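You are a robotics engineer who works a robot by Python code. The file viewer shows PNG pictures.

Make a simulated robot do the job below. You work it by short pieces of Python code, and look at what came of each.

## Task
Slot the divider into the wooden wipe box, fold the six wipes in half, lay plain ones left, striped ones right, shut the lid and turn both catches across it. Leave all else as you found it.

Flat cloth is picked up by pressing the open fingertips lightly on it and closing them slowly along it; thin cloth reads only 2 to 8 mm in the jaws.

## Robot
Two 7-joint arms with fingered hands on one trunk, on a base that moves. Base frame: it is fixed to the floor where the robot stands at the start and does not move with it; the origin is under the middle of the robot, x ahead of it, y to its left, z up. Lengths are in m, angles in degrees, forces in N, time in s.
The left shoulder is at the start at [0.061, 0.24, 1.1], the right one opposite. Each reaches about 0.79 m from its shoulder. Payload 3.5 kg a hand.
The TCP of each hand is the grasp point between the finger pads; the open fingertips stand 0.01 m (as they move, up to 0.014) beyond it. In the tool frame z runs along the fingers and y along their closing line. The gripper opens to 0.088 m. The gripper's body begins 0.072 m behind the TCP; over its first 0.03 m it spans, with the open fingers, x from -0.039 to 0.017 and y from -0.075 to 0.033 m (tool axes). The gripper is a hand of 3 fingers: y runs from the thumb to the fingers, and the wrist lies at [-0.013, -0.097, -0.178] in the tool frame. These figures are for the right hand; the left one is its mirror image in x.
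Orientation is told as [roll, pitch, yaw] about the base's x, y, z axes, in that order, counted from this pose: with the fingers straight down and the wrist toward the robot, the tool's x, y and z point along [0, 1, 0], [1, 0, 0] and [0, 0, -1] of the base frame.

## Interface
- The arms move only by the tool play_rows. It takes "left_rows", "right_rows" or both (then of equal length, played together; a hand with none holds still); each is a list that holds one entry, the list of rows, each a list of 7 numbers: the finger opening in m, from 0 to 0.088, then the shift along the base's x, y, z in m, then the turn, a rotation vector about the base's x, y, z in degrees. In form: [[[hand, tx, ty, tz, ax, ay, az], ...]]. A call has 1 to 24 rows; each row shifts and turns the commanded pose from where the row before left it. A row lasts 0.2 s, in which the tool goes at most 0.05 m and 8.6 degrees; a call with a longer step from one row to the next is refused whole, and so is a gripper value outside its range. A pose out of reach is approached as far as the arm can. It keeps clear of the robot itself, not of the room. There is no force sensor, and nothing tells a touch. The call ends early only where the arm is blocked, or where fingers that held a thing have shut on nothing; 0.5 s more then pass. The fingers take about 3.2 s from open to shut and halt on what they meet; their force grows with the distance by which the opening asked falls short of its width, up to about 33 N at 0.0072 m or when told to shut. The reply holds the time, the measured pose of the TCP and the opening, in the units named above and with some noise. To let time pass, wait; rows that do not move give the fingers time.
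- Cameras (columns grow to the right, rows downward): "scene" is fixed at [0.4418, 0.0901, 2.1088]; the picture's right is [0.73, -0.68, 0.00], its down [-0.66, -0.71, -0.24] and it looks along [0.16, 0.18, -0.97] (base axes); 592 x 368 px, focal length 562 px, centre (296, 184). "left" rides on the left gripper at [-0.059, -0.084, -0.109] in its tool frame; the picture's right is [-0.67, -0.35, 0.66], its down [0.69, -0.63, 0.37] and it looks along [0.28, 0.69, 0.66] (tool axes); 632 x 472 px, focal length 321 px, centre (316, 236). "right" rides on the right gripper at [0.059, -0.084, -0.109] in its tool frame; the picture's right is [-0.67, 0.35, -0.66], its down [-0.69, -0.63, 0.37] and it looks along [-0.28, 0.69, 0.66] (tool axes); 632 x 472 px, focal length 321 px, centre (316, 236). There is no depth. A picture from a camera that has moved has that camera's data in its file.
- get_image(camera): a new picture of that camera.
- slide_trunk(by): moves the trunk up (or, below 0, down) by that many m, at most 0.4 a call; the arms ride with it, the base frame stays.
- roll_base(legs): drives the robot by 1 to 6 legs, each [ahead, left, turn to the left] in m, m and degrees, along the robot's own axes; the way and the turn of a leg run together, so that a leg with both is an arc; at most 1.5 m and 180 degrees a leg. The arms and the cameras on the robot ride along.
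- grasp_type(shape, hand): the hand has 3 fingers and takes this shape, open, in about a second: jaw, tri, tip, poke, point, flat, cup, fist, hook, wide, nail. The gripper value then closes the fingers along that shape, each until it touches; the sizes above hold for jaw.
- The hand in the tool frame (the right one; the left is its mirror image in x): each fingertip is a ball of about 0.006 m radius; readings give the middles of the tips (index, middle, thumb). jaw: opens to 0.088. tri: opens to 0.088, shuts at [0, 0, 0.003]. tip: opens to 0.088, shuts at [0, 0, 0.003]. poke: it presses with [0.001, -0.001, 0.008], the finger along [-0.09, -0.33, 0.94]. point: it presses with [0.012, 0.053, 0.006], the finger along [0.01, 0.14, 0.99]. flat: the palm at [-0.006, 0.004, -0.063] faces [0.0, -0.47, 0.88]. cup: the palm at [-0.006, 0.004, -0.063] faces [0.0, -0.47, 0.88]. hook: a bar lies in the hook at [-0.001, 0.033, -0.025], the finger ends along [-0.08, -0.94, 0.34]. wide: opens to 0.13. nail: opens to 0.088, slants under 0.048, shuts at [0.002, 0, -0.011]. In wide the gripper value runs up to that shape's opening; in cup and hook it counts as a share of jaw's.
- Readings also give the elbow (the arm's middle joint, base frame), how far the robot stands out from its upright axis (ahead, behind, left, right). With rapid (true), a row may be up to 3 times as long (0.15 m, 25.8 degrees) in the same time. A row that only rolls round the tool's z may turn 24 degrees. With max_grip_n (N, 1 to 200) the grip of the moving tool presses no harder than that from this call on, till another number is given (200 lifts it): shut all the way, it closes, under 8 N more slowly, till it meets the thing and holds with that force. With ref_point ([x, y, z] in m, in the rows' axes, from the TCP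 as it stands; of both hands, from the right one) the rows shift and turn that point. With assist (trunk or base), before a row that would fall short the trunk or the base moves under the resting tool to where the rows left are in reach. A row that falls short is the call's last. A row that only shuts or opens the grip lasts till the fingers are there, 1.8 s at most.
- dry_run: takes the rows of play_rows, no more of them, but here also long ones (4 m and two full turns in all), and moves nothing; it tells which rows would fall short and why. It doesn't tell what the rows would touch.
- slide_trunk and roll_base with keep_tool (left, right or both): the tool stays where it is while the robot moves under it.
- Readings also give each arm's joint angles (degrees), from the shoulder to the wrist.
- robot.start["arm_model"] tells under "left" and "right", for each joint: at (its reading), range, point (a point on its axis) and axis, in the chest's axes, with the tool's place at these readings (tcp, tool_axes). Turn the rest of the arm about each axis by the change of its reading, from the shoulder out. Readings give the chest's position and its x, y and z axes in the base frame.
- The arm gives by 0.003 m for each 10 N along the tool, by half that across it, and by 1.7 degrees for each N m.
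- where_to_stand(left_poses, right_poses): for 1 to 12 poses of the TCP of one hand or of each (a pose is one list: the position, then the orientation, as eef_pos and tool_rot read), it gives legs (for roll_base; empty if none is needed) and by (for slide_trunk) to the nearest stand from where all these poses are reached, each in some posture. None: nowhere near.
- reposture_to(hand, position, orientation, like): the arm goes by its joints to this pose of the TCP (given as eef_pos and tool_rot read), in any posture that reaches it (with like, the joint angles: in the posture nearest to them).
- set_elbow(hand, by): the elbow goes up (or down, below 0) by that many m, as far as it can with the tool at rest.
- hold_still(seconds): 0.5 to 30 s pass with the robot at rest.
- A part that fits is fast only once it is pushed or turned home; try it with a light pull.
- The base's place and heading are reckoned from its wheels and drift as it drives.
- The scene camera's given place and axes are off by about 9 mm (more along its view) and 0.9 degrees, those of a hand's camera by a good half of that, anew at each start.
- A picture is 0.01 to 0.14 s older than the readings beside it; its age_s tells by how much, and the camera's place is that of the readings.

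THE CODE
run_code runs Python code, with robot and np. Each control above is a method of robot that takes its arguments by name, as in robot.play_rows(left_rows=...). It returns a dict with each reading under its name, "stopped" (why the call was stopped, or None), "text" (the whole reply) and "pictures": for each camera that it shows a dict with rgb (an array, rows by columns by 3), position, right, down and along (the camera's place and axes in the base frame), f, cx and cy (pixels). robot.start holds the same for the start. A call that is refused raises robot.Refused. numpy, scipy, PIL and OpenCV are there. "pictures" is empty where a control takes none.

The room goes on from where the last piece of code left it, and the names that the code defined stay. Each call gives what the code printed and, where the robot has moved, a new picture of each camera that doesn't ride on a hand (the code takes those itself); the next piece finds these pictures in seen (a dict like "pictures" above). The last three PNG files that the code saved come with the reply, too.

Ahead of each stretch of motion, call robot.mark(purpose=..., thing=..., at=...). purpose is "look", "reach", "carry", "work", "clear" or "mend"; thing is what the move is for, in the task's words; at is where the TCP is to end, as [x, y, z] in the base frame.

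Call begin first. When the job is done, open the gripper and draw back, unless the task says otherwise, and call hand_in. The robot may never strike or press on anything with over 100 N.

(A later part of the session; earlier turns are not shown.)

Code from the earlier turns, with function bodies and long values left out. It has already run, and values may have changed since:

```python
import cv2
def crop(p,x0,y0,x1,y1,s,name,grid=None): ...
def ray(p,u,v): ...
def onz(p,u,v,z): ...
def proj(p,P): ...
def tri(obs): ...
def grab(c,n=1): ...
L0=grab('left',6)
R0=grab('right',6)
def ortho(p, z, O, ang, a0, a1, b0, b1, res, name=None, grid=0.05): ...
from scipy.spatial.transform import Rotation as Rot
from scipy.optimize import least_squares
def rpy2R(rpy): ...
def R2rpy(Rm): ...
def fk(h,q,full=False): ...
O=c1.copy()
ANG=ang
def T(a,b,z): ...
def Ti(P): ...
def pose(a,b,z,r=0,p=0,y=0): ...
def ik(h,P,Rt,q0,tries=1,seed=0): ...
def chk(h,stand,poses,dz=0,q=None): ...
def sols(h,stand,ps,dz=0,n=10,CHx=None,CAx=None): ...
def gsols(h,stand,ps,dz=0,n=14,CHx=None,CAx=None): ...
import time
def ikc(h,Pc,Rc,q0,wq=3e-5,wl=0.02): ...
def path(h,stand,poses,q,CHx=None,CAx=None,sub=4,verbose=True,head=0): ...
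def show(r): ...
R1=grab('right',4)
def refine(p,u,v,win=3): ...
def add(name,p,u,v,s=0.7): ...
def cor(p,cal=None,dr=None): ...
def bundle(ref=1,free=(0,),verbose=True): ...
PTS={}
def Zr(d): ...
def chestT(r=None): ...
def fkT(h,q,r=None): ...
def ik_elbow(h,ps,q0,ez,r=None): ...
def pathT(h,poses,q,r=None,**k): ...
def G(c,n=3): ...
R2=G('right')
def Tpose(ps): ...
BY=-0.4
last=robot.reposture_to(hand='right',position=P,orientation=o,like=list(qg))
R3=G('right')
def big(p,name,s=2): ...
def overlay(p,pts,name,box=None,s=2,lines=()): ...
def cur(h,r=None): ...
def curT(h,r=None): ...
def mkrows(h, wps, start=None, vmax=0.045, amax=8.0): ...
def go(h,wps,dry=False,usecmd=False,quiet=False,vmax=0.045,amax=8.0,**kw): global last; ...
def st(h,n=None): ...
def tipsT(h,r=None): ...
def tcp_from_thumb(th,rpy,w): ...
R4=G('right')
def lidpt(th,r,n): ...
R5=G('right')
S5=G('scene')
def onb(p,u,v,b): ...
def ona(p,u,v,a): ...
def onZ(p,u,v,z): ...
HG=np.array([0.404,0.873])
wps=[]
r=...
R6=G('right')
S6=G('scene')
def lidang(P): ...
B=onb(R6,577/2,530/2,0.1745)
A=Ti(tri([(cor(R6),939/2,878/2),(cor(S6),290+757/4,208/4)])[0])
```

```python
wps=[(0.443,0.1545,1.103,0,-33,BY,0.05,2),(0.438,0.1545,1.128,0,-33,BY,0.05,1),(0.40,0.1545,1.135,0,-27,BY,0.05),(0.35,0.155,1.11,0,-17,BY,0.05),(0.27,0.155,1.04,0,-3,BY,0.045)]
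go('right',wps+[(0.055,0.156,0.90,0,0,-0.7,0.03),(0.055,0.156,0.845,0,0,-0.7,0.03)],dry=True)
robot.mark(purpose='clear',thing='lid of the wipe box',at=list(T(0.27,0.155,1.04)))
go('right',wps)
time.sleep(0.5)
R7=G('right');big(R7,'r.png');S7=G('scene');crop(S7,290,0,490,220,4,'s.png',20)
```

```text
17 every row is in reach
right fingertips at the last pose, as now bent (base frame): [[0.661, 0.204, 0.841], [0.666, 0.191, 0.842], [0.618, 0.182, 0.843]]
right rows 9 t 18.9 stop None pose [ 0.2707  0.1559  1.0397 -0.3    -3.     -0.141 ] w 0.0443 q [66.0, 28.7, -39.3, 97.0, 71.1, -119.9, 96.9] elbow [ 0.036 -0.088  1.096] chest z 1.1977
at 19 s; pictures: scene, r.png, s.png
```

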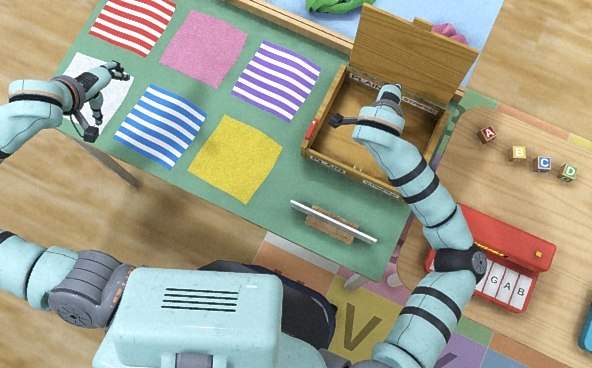

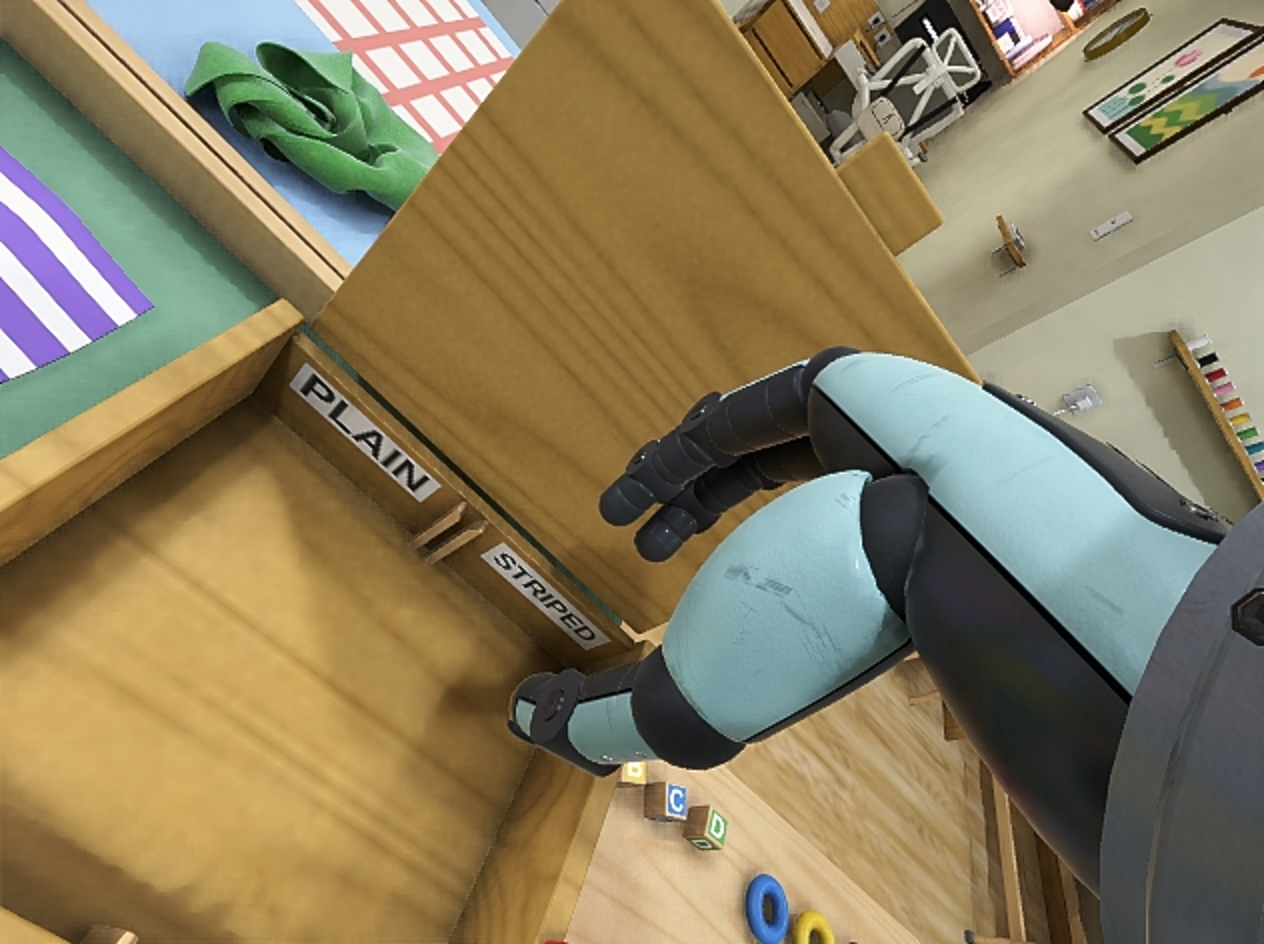

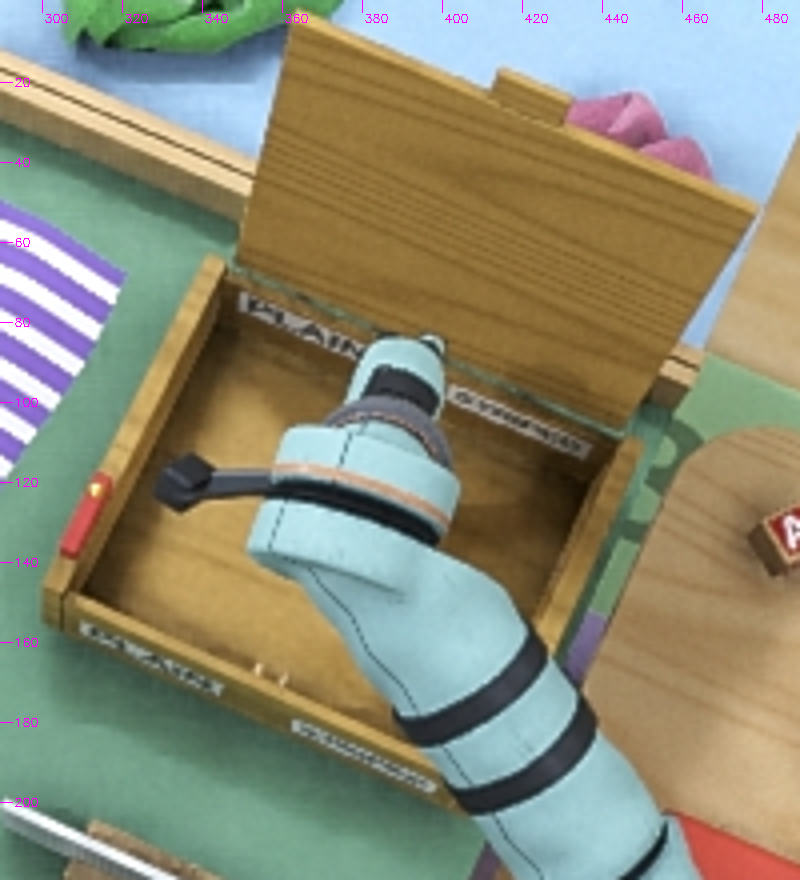

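```python
robot.mark(purpose='reach',thing='divider',at=list(T(0.055,0.156,0.845)))
go('right',[(0.17,0.156,0.975,0,0,-0.7,0.032)])
time.sleep(0.4)
R8=G('right');big(R8,'r.png')
go('right',[(0.09,0.156,0.92,0,0,-0.7,0.03),(0.056,0.156,0.885,0,0,-0.7,0.03)])
time.sleep(0.4)
R9=G('right');big(R9,'r2.png')
crop(R7,180,230,280,300,10,'a.png',10)
```

```text
right rows 3 t 20.1 stop None pose [ 0.1697  0.1558  0.9745  0.1    -0.1    -0.641 ] w 0.0308 q [54.0, 30.7, -45.3, 117.4, 74.6, -132.2, 116.1] elbow [ 0.    -0.113  1.043] chest z 1.1977
right rows 5 t 21.7 stop None pose [ 0.0561  0.1558  0.8856  0.1    -0.1    -0.641 ] w 0.0305 q [38.7, 30.8, -60.4, 131.7, 59.6, -136.0, 128.8] elbow [-0.064 -0.132  0.981] chest z 1.1977
at 22 s; pictures: scene, r.png, r2.png, a.png
```

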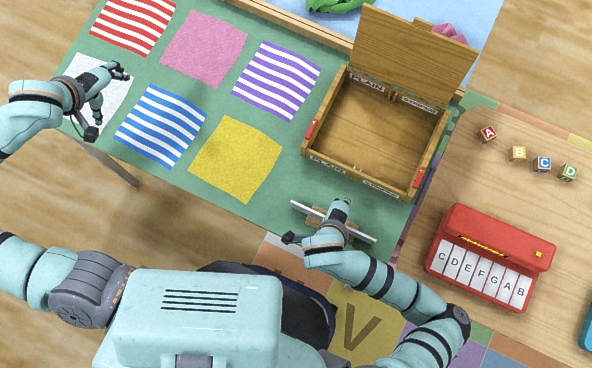

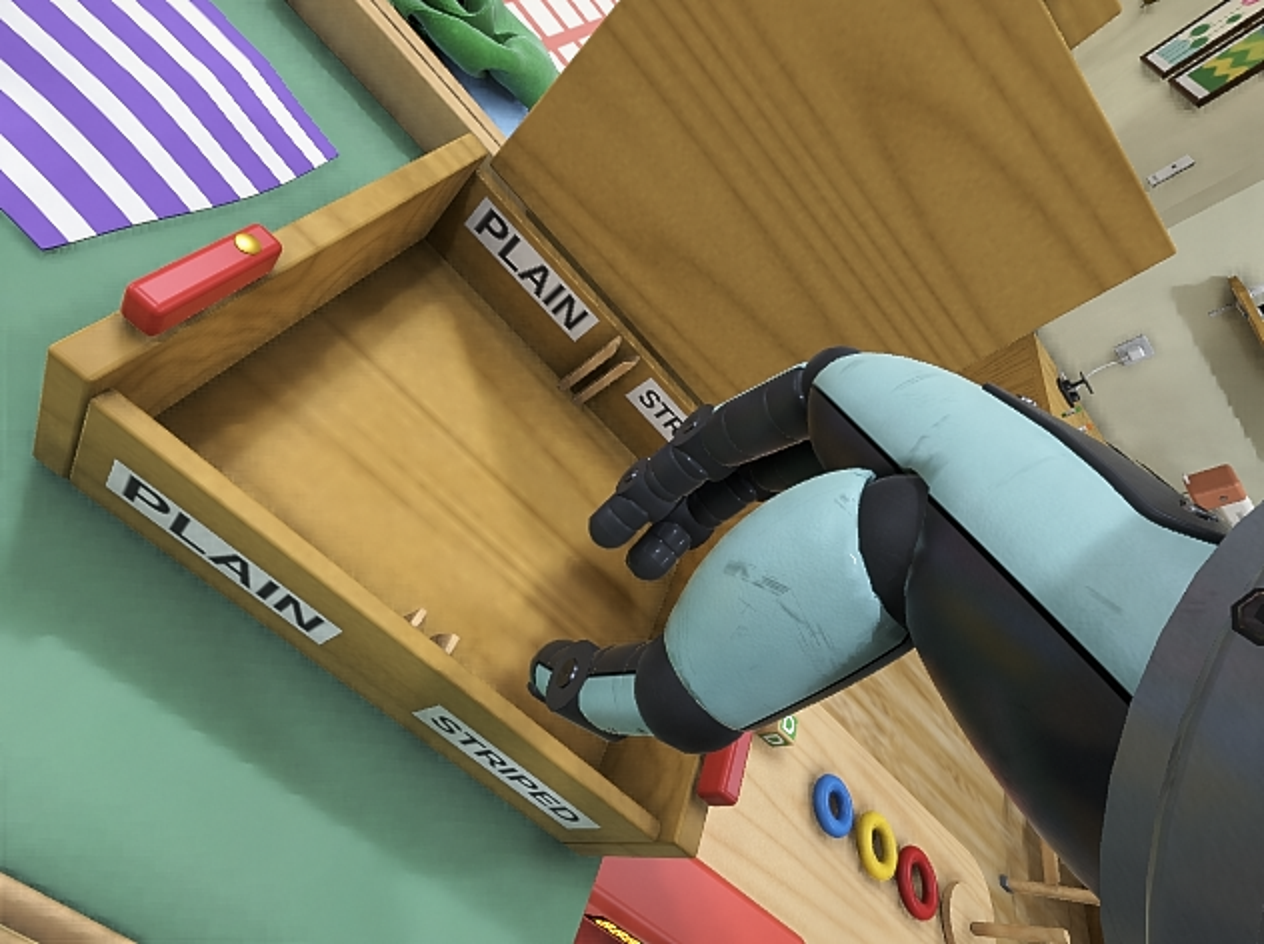

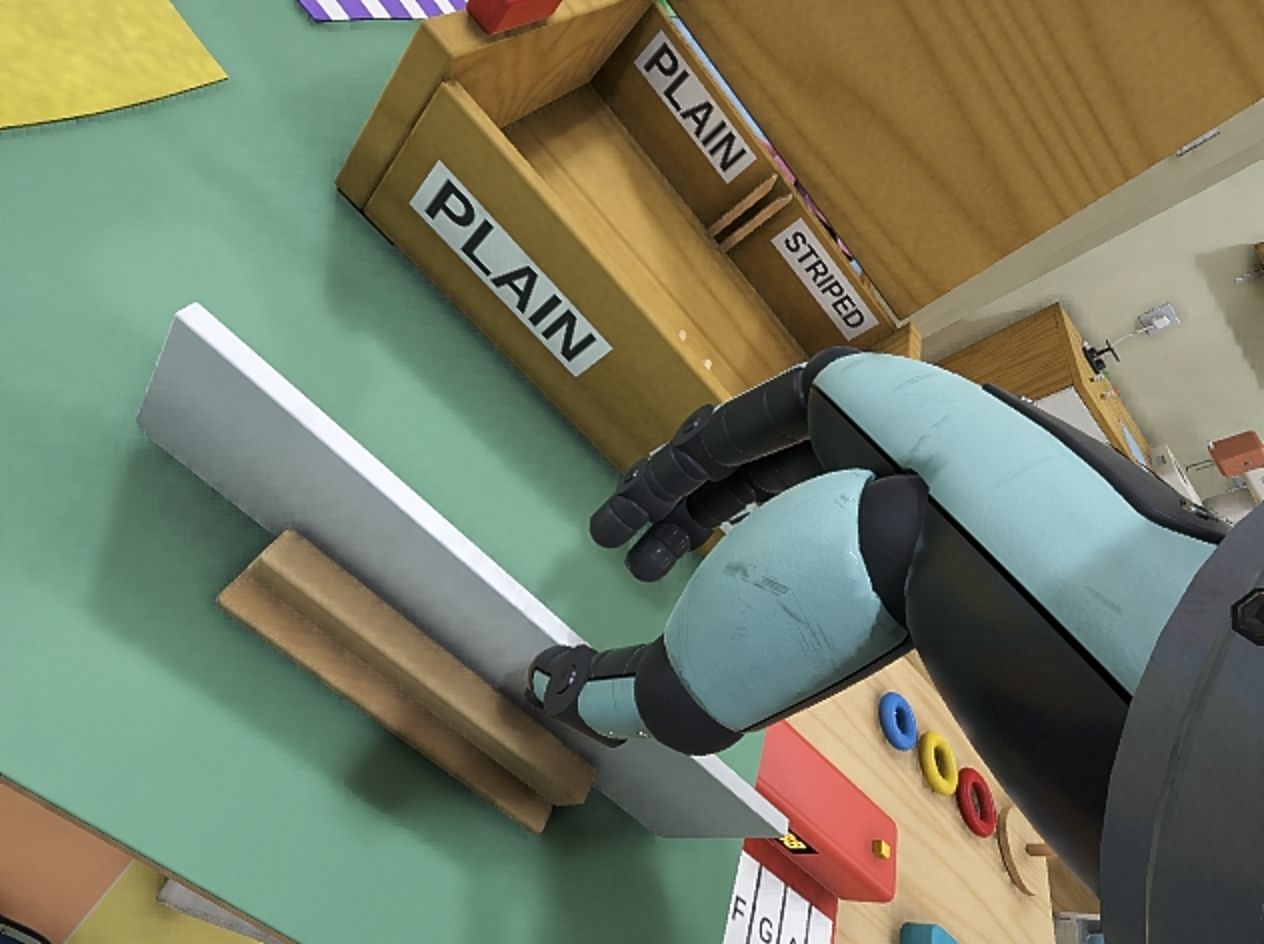

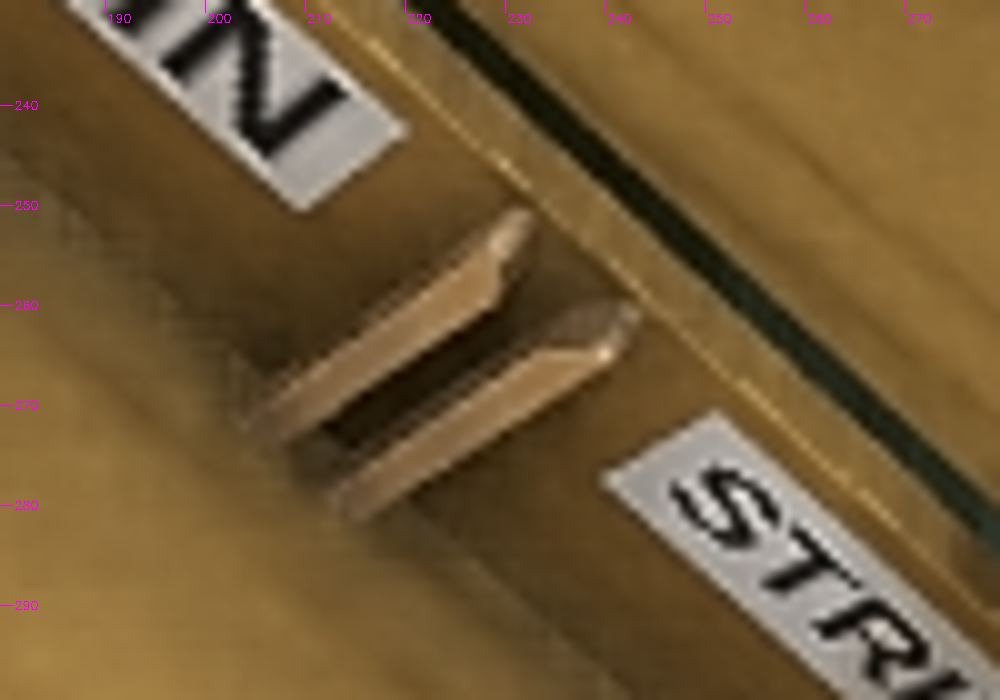

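```python
def sub(p,u,v,win=3):
    g=p['rgb'][...,2].astype(np.float32)
    q=cv2.cornerSubPix(g,np.array([[[u-0.5,v-0.5]]],np.float32),(win,win),(-1,-1),(3,40,0.01))[0,0]+0.5
    return q if np.linalg.norm(q-[u,v])<1.2 else np.array([u,v])
def addl(pre,p,d,s=2,off=(0,0),sig=0.5):
    for k,(u,v) in d.items():
        q=sub(p,off[0]+u/s,off[1]+v/s);add(pre+k,p,q[0],q[1],sig)
addl('fP',R8,dict(TL=(114,459),TR=(341,630),BR=(320,645),BL=(107,486)))
addl('fP',R9,dict(TL=(438,161),TR=(612,347),BR=(577,377),BL=(409,203)))
addl('fP',R4,dict(TL=(116,322),TR=(441,594),BR=(372,662),BL=(32,403)),sig=0.9)
addl('fP',R3,dict(TR=(228,788),BR=(165,851)),sig=0.7)
addl('fP',R1,dict(TL=(469,479),TR=(579,583),BR=(557,592),BL=(449,492)))
addl('fP',R2,dict(TL=(397,530),TR=(499,617),BR=(480,625),BL=(386,541)))
addl('fP',L0,dict(TL=(545,625),TR=(692,380),BR=(731,430),BL=(590,668)),5,(230,0))
addl('fP',R0,dict(TR=(621,150),BR=(585,208)),5,(100,0))
addl('bP',R7,dict(TL=(305,363),TR=(441,485),BR=(419,501),BL=(290,384)))
addl('bP',R8,dict(TL=(488,198),TR=(599,320),BR=(575,340),BL=(465,221)))
addl('bP',R9,dict(TL=(662,31),TR=(757,157),BR=(727,184),BL=(634,62)))
addl('bP',R5,dict(TR=(316,828),BR=(255,886)),3,(0,90))
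addl('bS',R7,dict(TL=(503,542),TR=(609,639),BR=(587,649),BL=(480,556)))
addl('bS',R8,dict(TL=(649,377),BL=(626,394)))
addl('bS',R9,dict(TL=(800,218),TR=(879,322),BR=(850,341),BL=(771,240)))
addl('bS',R5,dict(TL=(443,913),TR=(668,1063),BR=(619,1115),BL=(388,970)),3,(0,90))
addl('fS',R8,dict(TL=(438,705),TR=(600,828),BR=(571,828),BL=(414,715)))
addl('fS',R4,dict(TR=(772,873),BR=(720,923),BL=(507,765)),sig=0.9)
addl('fS',R0,dict(TL=(751,255),TR=(970,442),BR=(931,487),BL=(713,310)),5,(100,0))
addl('fS',L0,dict(TL=(763,248),BL=(802,305),BR=(942,62)),5,(230,0))
for n,p,(u,v) in [('divTL',R9,(187,308)),('divBL',R9,(137,421)),('divTR',R9,(787,827)),('wyelBR',R9,(229,78)),('wpurFR',R9,(316,22)),('wpurBR',R8,(339,156)),('wpurFR',R8,(44,250)),('wpurBR',R7,(154,307)),('pinL',R8,(248,243)),('standFL',R9,(217,599)),('standFR',R9,(542,832))]: add(n,p,u/2,v/2,0.9)
ZT=bundle()
crop(R8,190,160,330,340,6,'a.png',10);crop(R9,330,70,420,200,8,'b.png',10)
```

```text
left [-0.072  -0.625  -1.1698] [ 0.1458 -0.0269 -0.2619]
right [ 2.7958 -1.1361 -3.7506] [0.0662 0.669  0.1671]
scene [ 2.1159  1.4846 -2.16  ] [-0.5583 -0.3081  0.6144]
drift {0: (array([-0.9804, -3.5507]), np.float64(0.11420537076174318)), 1: (array([0., 0.]), np.float64(0.0))} zt 0.8018955438520855 cost 68.63213786662317
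wpurBR [0.4052 0.3427 0.8013] [2.1 0.9 0.2 1.9 0.3 0.6 0.6]
wpurFR [0.2413 0.355  0.802 ] [0.3 0.8 0.3 0.4 0.8 0.8 0.9]
wpurFL [0.2502 0.5213 0.8017] [0.5 0.6 0.3 1.  1.2]
wpurBL [0.415  0.5098 0.8019] [1.5 1.1 0.7 0.2]
wpinBR [0.4136 0.5522 0.8022] [0.7 0.8 1.4 0.5 0.6]
wpinFR [0.2456 0.5573 0.8027] [0.6 1.4 1.1 1.2]
wpinFL [0.2486 0.7222 0.8021] [0.6 0.6]
wpinBL [0.4144 0.717  0.8018] [0.8 0.8]
wyelBR [0.1786 0.3425 0.8018] [1.  1.3 0.4 0.9 1.4 0.8]
wyelBL [0.1941 0.5087 0.8021] [0.8 0.1 0.2 0.9 0.8]
wyelFL [0.0277 0.5257 0.8022] [0.4 0.4 0.3]
wbluBR [0.1772 0.5488 0.8019] [0.6 1. ]
wbluBL [0.1891 0.7147 0.8017] [0.2 0.6 0.5]
wbluFL [0.0239 0.7294 0.8016] [0.4 0.6 1.2]
wbluFR [0.011  0.5631 0.8016] [0.5 1.6]
wwhiBR [0.1853 0.7595 0.8018] [0.2 0.3 0.4]
wwhiBL [0.1859 0.9258 0.8019] [0.1 0.1]
wwhiFR [0.0188 0.762  0.8019] [0.3 0.4]
wredFR [0.2449 0.7584 0.8019] [0.8 0.4 0.5]
wyelFR [0.0132 0.361  0.8021] [1.7 0.6 0.6 1.6]
wredFL [0.2427 0.9252 0.8018] [0.7 0.9]
divTL [0.0568 0.2616 0.8614] [0.2 0.5 0.2 0.4 0.4 0.2]
divTR [0.0546 0.0511 0.8613] [0.6 0.6 1.1 1.1 1. ]
divBL [0.0542 0.2613 0.8086] [0.6 1.8 1.1 0.3 1.6 0.7]
boxFLb [0.1782 0.2932 0.8019] [0.2 0.6 1.  1.5]
boxFLt [0.1791 0.2941 0.8771] [0.1 1.  1.2 1.9]
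boxBLt [0.4049 0.2921 0.8787] [0.7 0.6 0.4 0.5 0.4]
boxFRt [0.174  0.0166 0.8787] [0. 0.]
boxFRb [0.1769 0.0171 0.8003] [0.3 0.3 0.3]
boxBRt [0.4042 0.015  0.8787] [0.9 0.2 1. ]
tabL [0.1571 0.1744 0.8771] [1.2 0.7 0.6 0.9 0.9 0.3]
tabR [0.1577 0.135  0.8773] [0.4 0.8 0.3 0.4]
tabcorner [-0.0196  0.001   0.7973] [0.  0.1]
pinL [0.2373 0.288  0.8968] [0.2 0.8 0.1 0.8 0.5 0.7]
pinR [0.2362 0.0221 0.8952] [0.3 0.4]
standFL [0.0314 0.2159 0.8046] [1.1 0.5 0.2 1.1 0.2 0.8]
standFR [0.031  0.0969 0.8048] [0.5 1.  1.3 1.3 0.4 0.7]
fPTL [0.1757 0.2679 0.8479] [0.1 0.5 0.3 0.1 2.2 0.7]
fPTR [0.1751 0.1779 0.8477] [0.6 0.6 0.3 0.3 0.7 1.  0.6 1.1]
fPBR [0.1752 0.1779 0.8236] [0.5 0.6 0.1 0.3 0.7 0.8 1.1 0.5]
fPBL [0.1759 0.2681 0.8238] [0.4 0.2 0.4 0.8 1.2 0.3]
bPTL [0.3987 0.2661 0.8629] [0.4 0.1 0.3]
bPTR [0.3972 0.1759 0.8632] [0.3 0.  0.2 0.4]
bPBR [0.3971 0.176  0.8391] [0.4 0.4 0.2 0. ]
bPBL [0.3983 0.2664 0.8394] [0.6 1.8 0.9]
bSTL [0.3974 0.1299 0.8628] [0.1 0.4 0.2 0.3]
bSTR [0.3957 0.0407 0.8632] [2.5 0.5 1.2]
bSBR [0.3966 0.0393 0.8383] [0.2 0.4 0.3]
bSBL [0.3972 0.1299 0.8388] [0.4 0.4 0.4 0.6]
fSTL [0.1746 0.1322 0.8477] [0.3 0.6 0.6]
fSTR [0.1738 0.0416 0.8466] [0.8 1.1 0.4]
fSBR [0.1746 0.041  0.8239] [0.5 0.5 1.4 0.6]
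fSBL [0.1746 0.1314 0.8237] [1.4 1.  0.6 0.5]
[[ 0.2  1.4]
 [-0.2 -0.6]
 [ 0.5  0.2]
 [ 1.  -1.3]]
at 22 s; pictures: a.png, b.png
```

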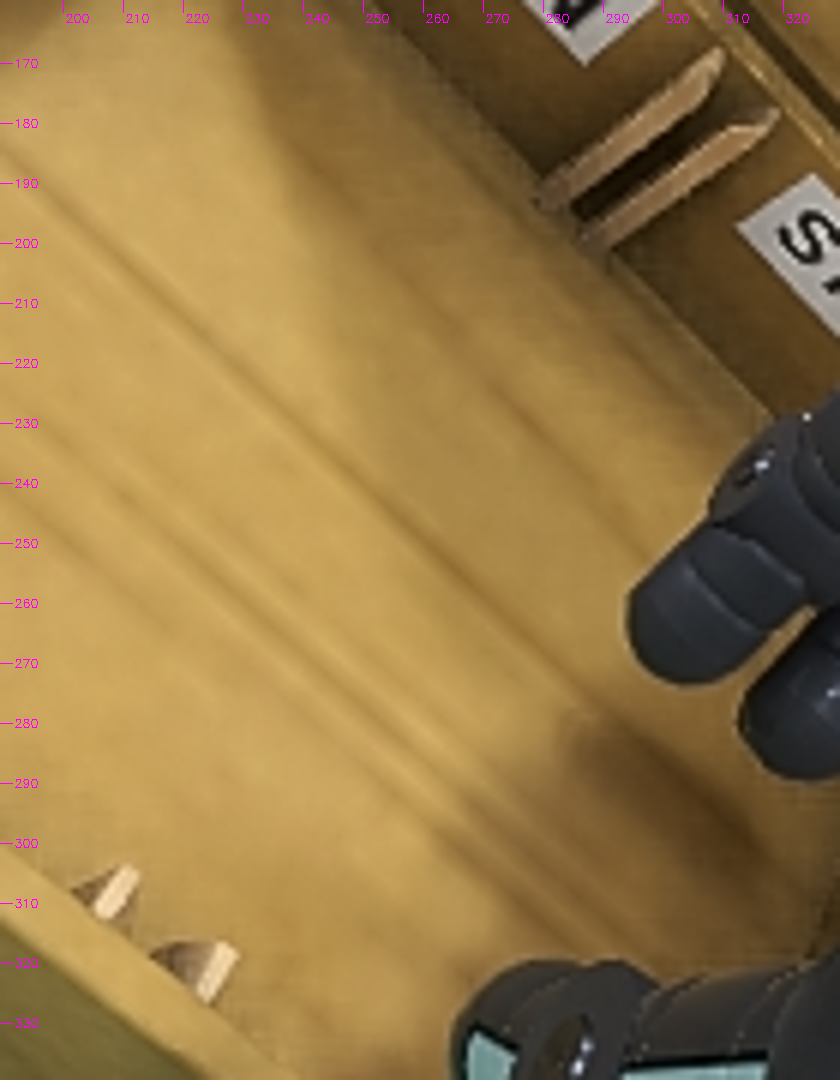

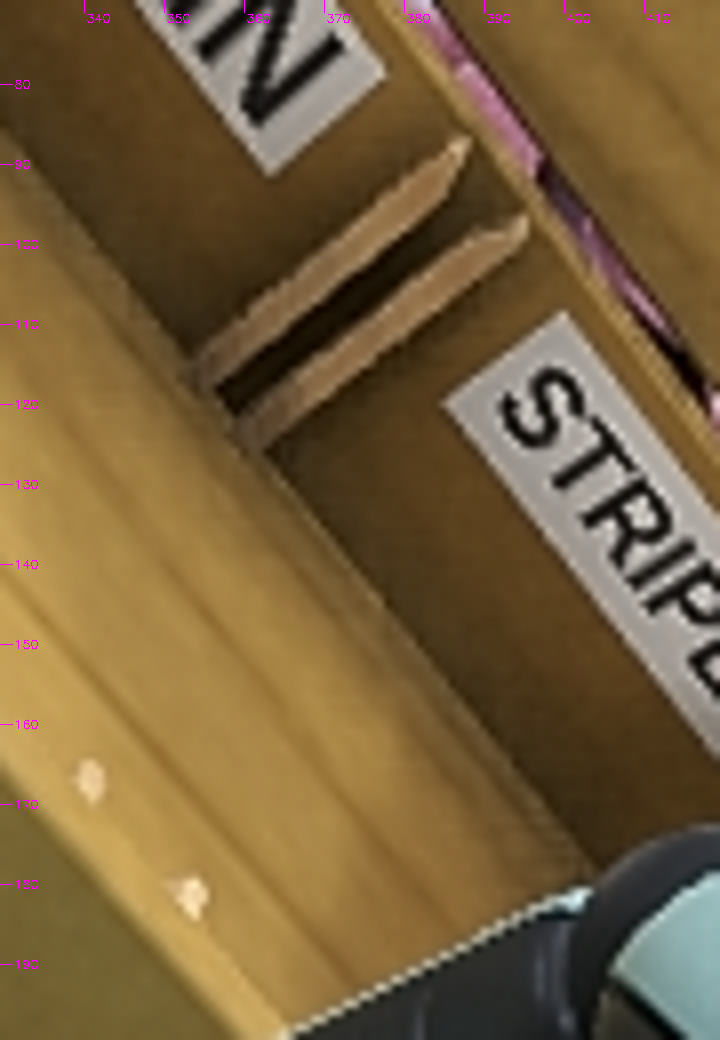

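```python
def trT(obs):
    X,e=tri([(cor(p),u,v) for p,u,v in obs]);return Ti(X),np.round([np.linalg.norm(x) for x in e],1)
print('front rib L',trT([(R8,211.5,304.5),(R9,341.3,165.3)]))
print('front rib R',trT([(R8,228.2,317.5),(R9,353.9,180.0)]))
print('back rib L',trT([(R7,229.7,254.2),(R8,308,170),(R9,386.8,87.6)]))
print('back rib R',trT([(R7,240.2,264.8),(R8,317.3,180.3),(R9,394.4,97.8)]))
print('back floor corner L',trT([(R7,252/2,395/2),(R8,425/2,238/2),(R9,590/2,82/2)]))
ortho(cor(R8),0.869,O,ANG,0.16,0.21,0.0,0.31,0.0002,'a.png',0.005)
ortho(cor(R9),0.869,O,ANG,0.16,0.21,0.0,0.31,0.0002,'b.png',0.005)
ortho(cor(R9),0.8613,O,ANG,0.03,0.08,0.0,0.31,0.0002,'c.png',0.005)
```

```text
front rib L (array([0.1909, 0.1637, 0.8672]), array([0.4, 0.3]))
front rib R (array([0.1913, 0.1476, 0.8668]), array([0.4, 0.4]))
back rib L (array([0.3912, 0.1621, 0.8668]), array([0.2, 0.1, 0.2]))
back rib R (array([0.3897, 0.1464, 0.8674]), array([0.4, 0.2, 0.5]))
back floor corner L (array([0.3982, 0.2782, 0.81  ]), array([0., 0., 0.]))
at 22 s; pictures: a.png, b.png, c.png
```

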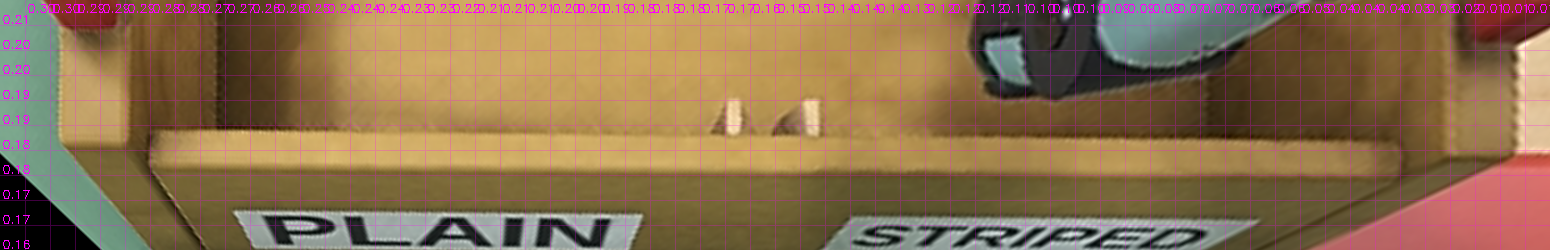

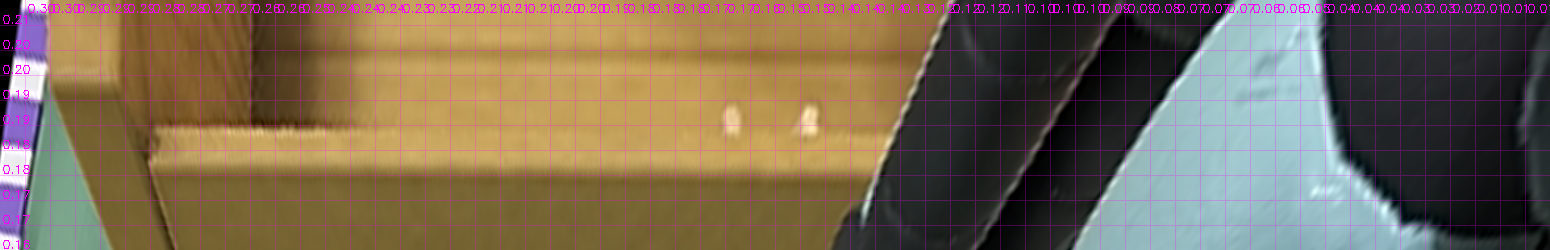

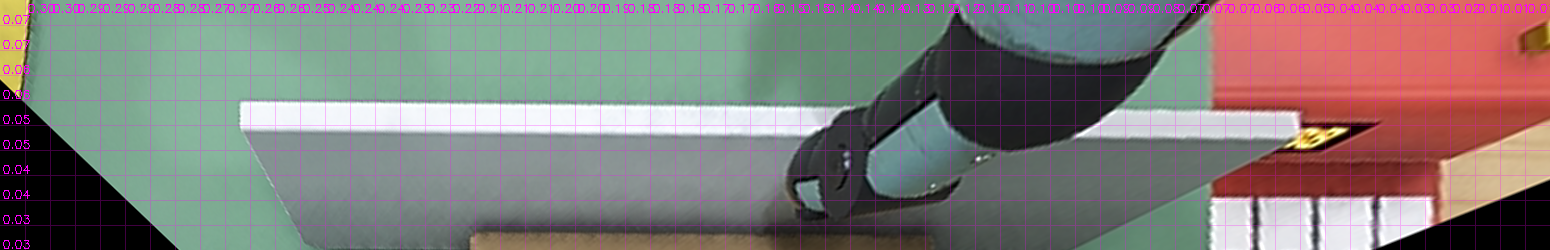

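```python
DY=-0.54
go('right',[(0.0558,0.156,0.862,0,0,DY,0.026),(0.0558,0.156,0.846,0,0,DY,0.022,2),(0.0558,0.156,0.846,0,0,DY,0.0,1)])
time.sleep(0.3)
R10=G('right');big(R10,'r.png');print(last['right_fingertips'])
```

```text
right rows 4 t 24.2 stop None pose [ 0.0558  0.1561  0.8462  0.1    -0.2    -0.641 ] w 0.0 q [38.5, 32.8, -66.7, 127.2, 49.4, -124.1, 125.6] elbow [-0.067 -0.14   0.983] chest z 1.1979
[[0.0044, 0.005, 0.0035], [-0.0126, 0.0047, 0.0035], [0.0, -0.0074, 0.0026]]
at 24 s; pictures: scene, r.png
```

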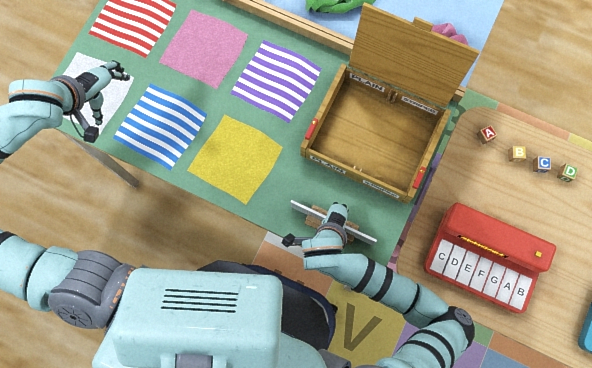

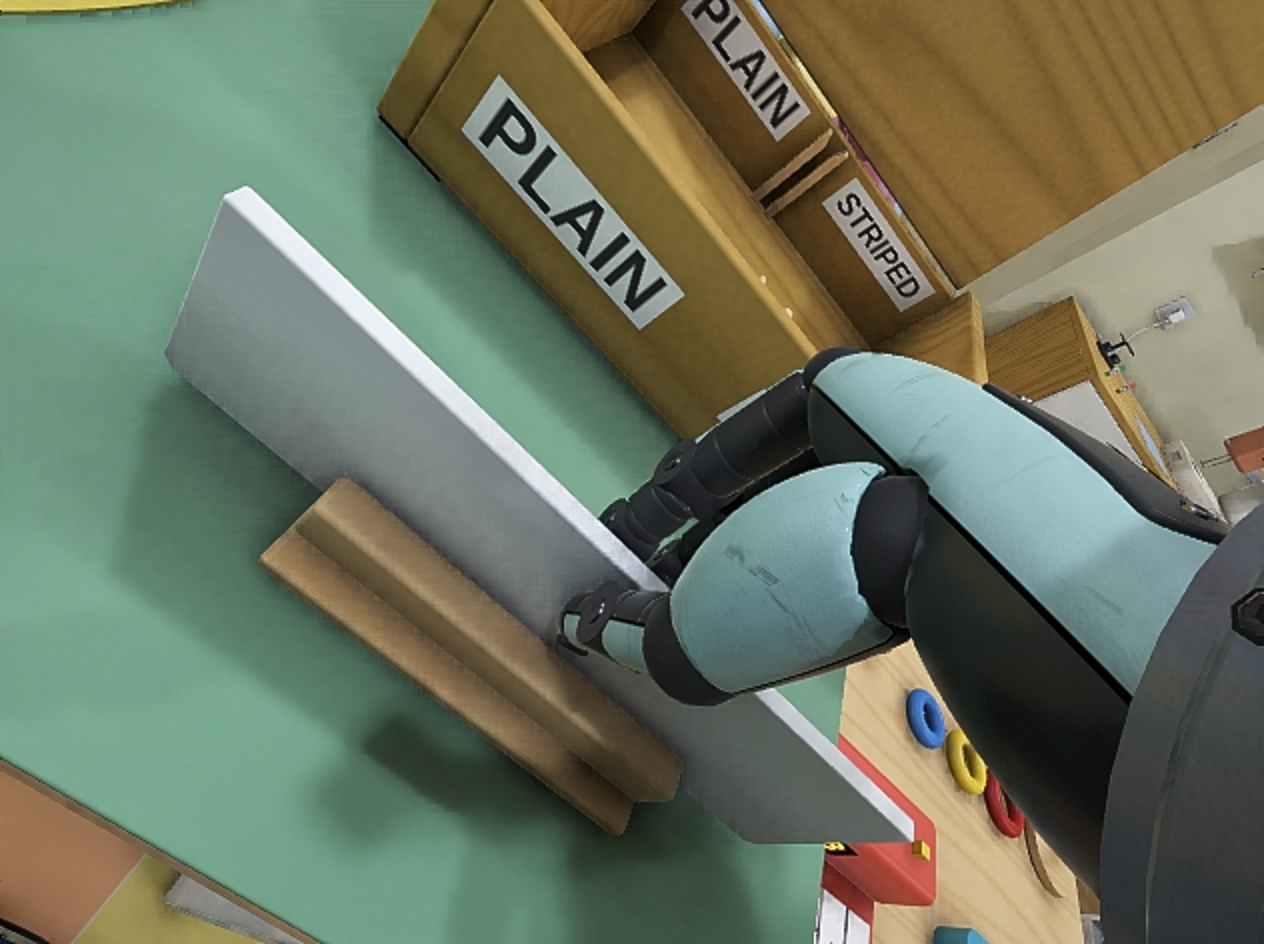

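```python
robot.mark(purpose='carry',thing='divider',at=list(T(0.2905,0.1545,0.85)))
go('right',[(0.0558,0.156,0.858,0,0,DY,0.0,1),(0.0558,0.156,0.882,0,0,DY,0.0,1)])
time.sleep(0.4)
R11=G('right');big(R11,'r.png');print(last['right_fingertips'])
```

```text
right rows 2 t 25.1 stop None pose [ 0.0551  0.156   0.8823 -0.2     0.3    -0.541 ] w 0.0 q [39.0, 31.1, -61.2, 131.2, 59.6, -135.2, 128.9] elbow [-0.062 -0.132  0.983] chest z 1.1981
[[0.0044, 0.005, 0.0035], [-0.0126, 0.0047, 0.0035], [0.0, -0.0074, 0.0026]]
at 25 s; pictures: scene, r.png
```

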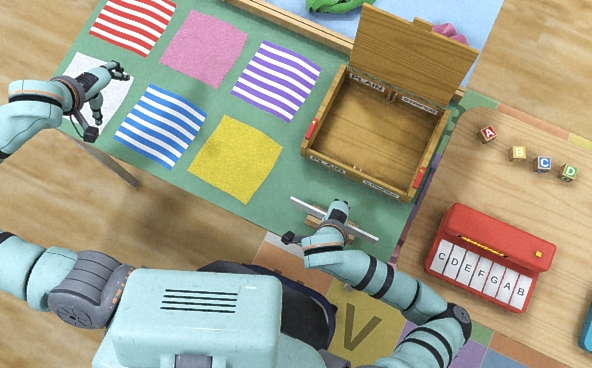

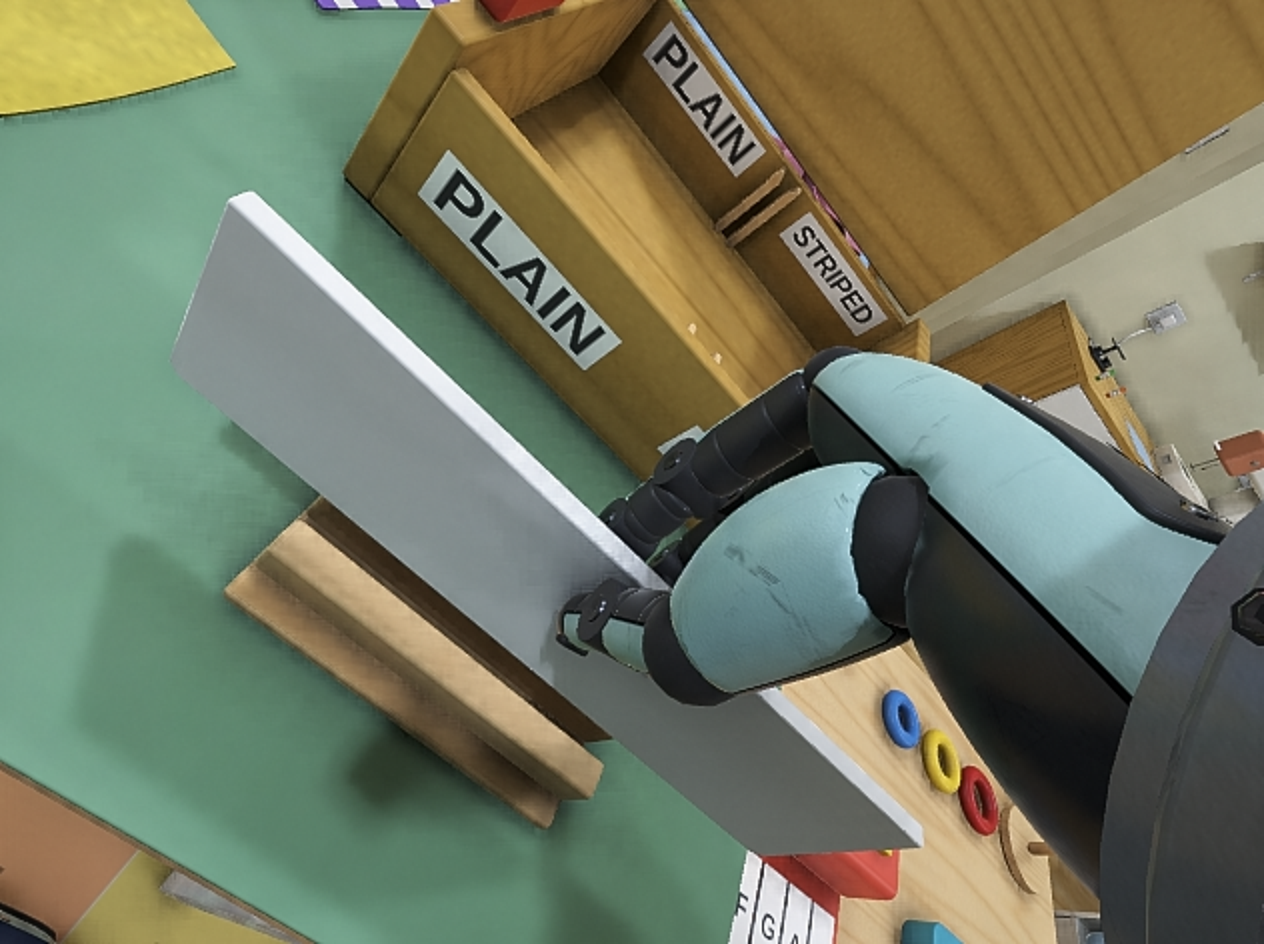

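```python
YB=90-0.45
wps=[(0.075,0.156,0.92,0,0,5,0.0),(0.11,0.156,0.945,0,0,20,0.0),(0.2,0.155,0.95,0,0,58,0.0),(0.27,0.1545,0.94,0,0,84,0.0),(0.2905,0.1545,0.917,0,0,YB,0.0,2)]
d=go('right',wps+[(0.2905,0.1545,0.845,0,0,YB,0.0)],dry=True)
if 'every row' in d['text']:
    go('right',wps)
    time.sleep(0.5)
    R12=G('right');big(R12,'r.png')
```

```text
16 every row is in reach
right fingertips at the last pose, as now bent (base frame): [[0.855, 0.279, 0.841], [0.871, 0.285, 0.841], [0.864, 0.27, 0.842]]
right rows 14 t 28.4 stop None pose [ 0.2915  0.1549  0.9158  0.2    -0.1    89.559 ] w 0.0 q [67.1, 24.3, -39.9, 50.5, 113.6, -90.3, -36.7] elbow [ 0.04  -0.063  1.094] chest z 1.1981
at 28 s; pictures: scene, r.png
```

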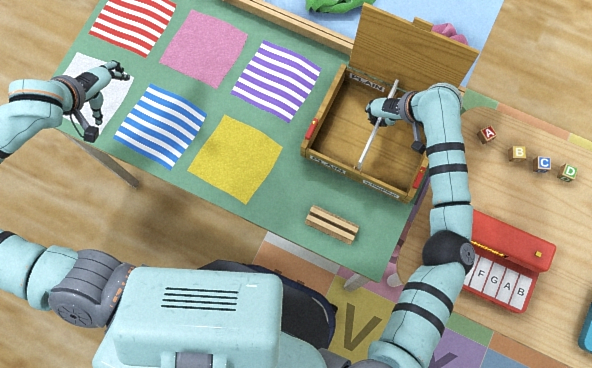

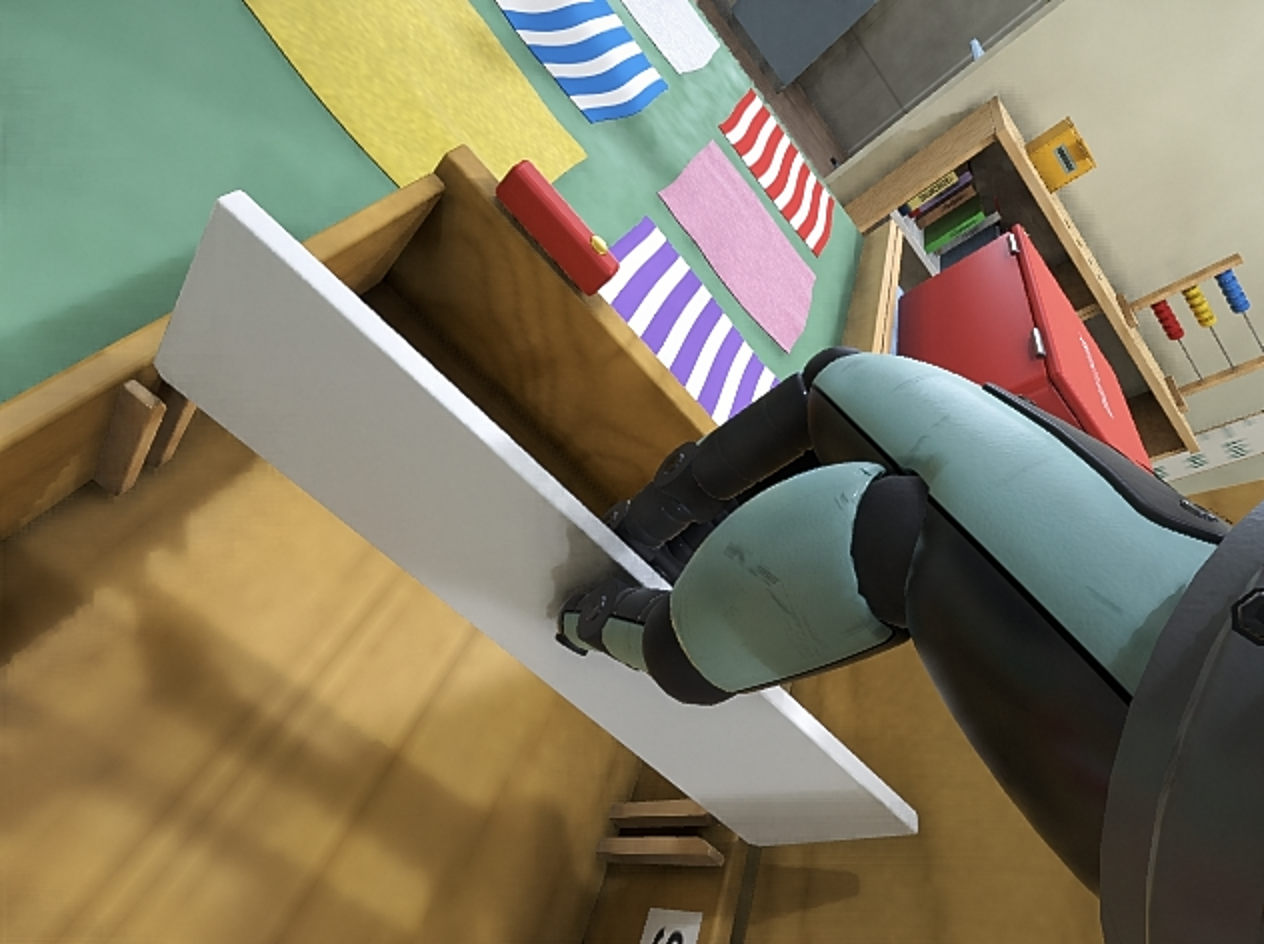

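```python
from scipy.ndimage import map_coordinates, gaussian_filter
def divmodel(x):
    # x: centre a,b,z and rotvec (table frame); local: l along length (+ = camera's left end), t thickness (+ = away from camera), h up
    return np.array(x[:3]),Rot.from_rotvec(x[3:6]).as_matrix()
HL,HT,HH=0.106,0.003,0.027
EDG=[((HL,HT,HH),(0.01,HT,HH)),((-0.06,HT,HH),(-HL,HT,HH)),((HL,-HT,HH),(HL,-HT,-HH+0.004)),((HL-0.004,-HT,-HH),(-HL+0.004,-HT,-HH)),((-HL,-HT,HH),(-HL,-HT,-HH+0.004))]
def fitdiv(p,x0,name=None,rng=(6,4,3),edges=EDG,hh=None):
    q=cor(p);im=p['rgb'].astype(float);g=gaussian_filter(im.min(2),0.6)
    x=np.array(x0,float)
    def W(x,l):
        c,Rm=divmodel(x);v=c+Rm@np.array([l[1],l[0],l[2]]);return proj(q,T(*v))
    for r in rng:
        M=[]
        for A,B in edges:
            A=np.array(A);B=np.array(B)
            for s in np.linspace(0.08,0.92,14):
                l=A+(B-A)*s;u=W(x,l);d=W(x,l+(B-A)*0.01)-u;d/=np.linalg.norm(d);n=np.array([-d[1],d[0]])
                ts=np.arange(-r,r+.01,0.1);pp=u[None]+ts[:,None]*n-0.5
                if (pp<1).any() or (pp[:,0]>630).any() or (pp[:,1]>470).any(): continue
                v=map_coordinates(g,[pp[:,1],pp[:,0]],order=3,prefilter=False);gr=np.abs(np.gradient(v));i=gr.argmax()
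                if gr[i]>0.7 and 0<i<len(ts)-1: M.append((l,u+ts[i]*n,n))
        f=lambda x:np.array([(W(x,l)-m)@n for l,m,n in M])
        s=least_squares(f,x,loss='cauchy',f_scale=0.4,x_scale=[.001]*3+[.01]*3);x=s.x
    c,Rm=divmodel(x)
    ends=[c+Rm@np.array([0,sg*HL,-HH]) for sg in(1,-1)]
    print('fit n',len(M),'med',np.median(np.abs(s.fun)).round(2),'centre',c,'rpy',Rot.from_matrix(Rm).as_euler('xyz',degrees=True).round(2),'bottom ends',ends[0],ends[1])
    if name:
        V=lambda l:c+Rm@np.array([l[1],l[0],l[2]])
        overlay(p,[(0.1909,0.1637,0.8672),(0.1913,0.1476,0.8668),(0.3912,0.1621,0.8668),(0.3897,0.1464,0.8674),Ti(PTS['bSTL']),Ti(PTS['bSBL']),Ti(PTS['pinL'])],name,(40,60,480,472),3,[(V(A),V(B)) for A,B in edges])
    return x
x9=fitdiv(R9,[0.0558,0.156,0.8343,0,0,np.radians(-0.54)],edges=[EDG[0],((-0.08,HT,HH),(-HL,HT,HH)),EDG[2],((HL-0.004,-HT,-HH),(0.065,-HT,-HH)),((-0.08,-HT,-HH),(-HL+0.004,-HT,-HH)),EDG[4]])
x11=fitdiv(R11,[0.0551,0.156,0.8703,0,0,np.radians(-0.54)])
x12=fitdiv(R12,[0.2915,0.1549,0.904,0,0,np.radians(89.55)],'a.png',rng=(9,6,4,3))
```

```text
fit n 81 med 0.09 centre [0.0561 0.1561 0.8333] rpy [ 0.06  0.57 -0.51] bottom ends [0.0567 0.2622 0.8064] [0.0549 0.0502 0.8062]
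fit n 60 med 0.12 centre [0.0538 0.1551 0.8702] rpy [-2.31  3.59 -1.88] bottom ends [0.0553 0.26   0.839 ] [0.0489 0.0482 0.8475]
fit n 68 med 0.11 centre [0.2921 0.154  0.9037] rpy [-1.01  4.05 90.12] bottom ends [0.1866 0.1518 0.8749] [0.3986 0.1525 0.8786]
at 28 s; pictures: a.png
```

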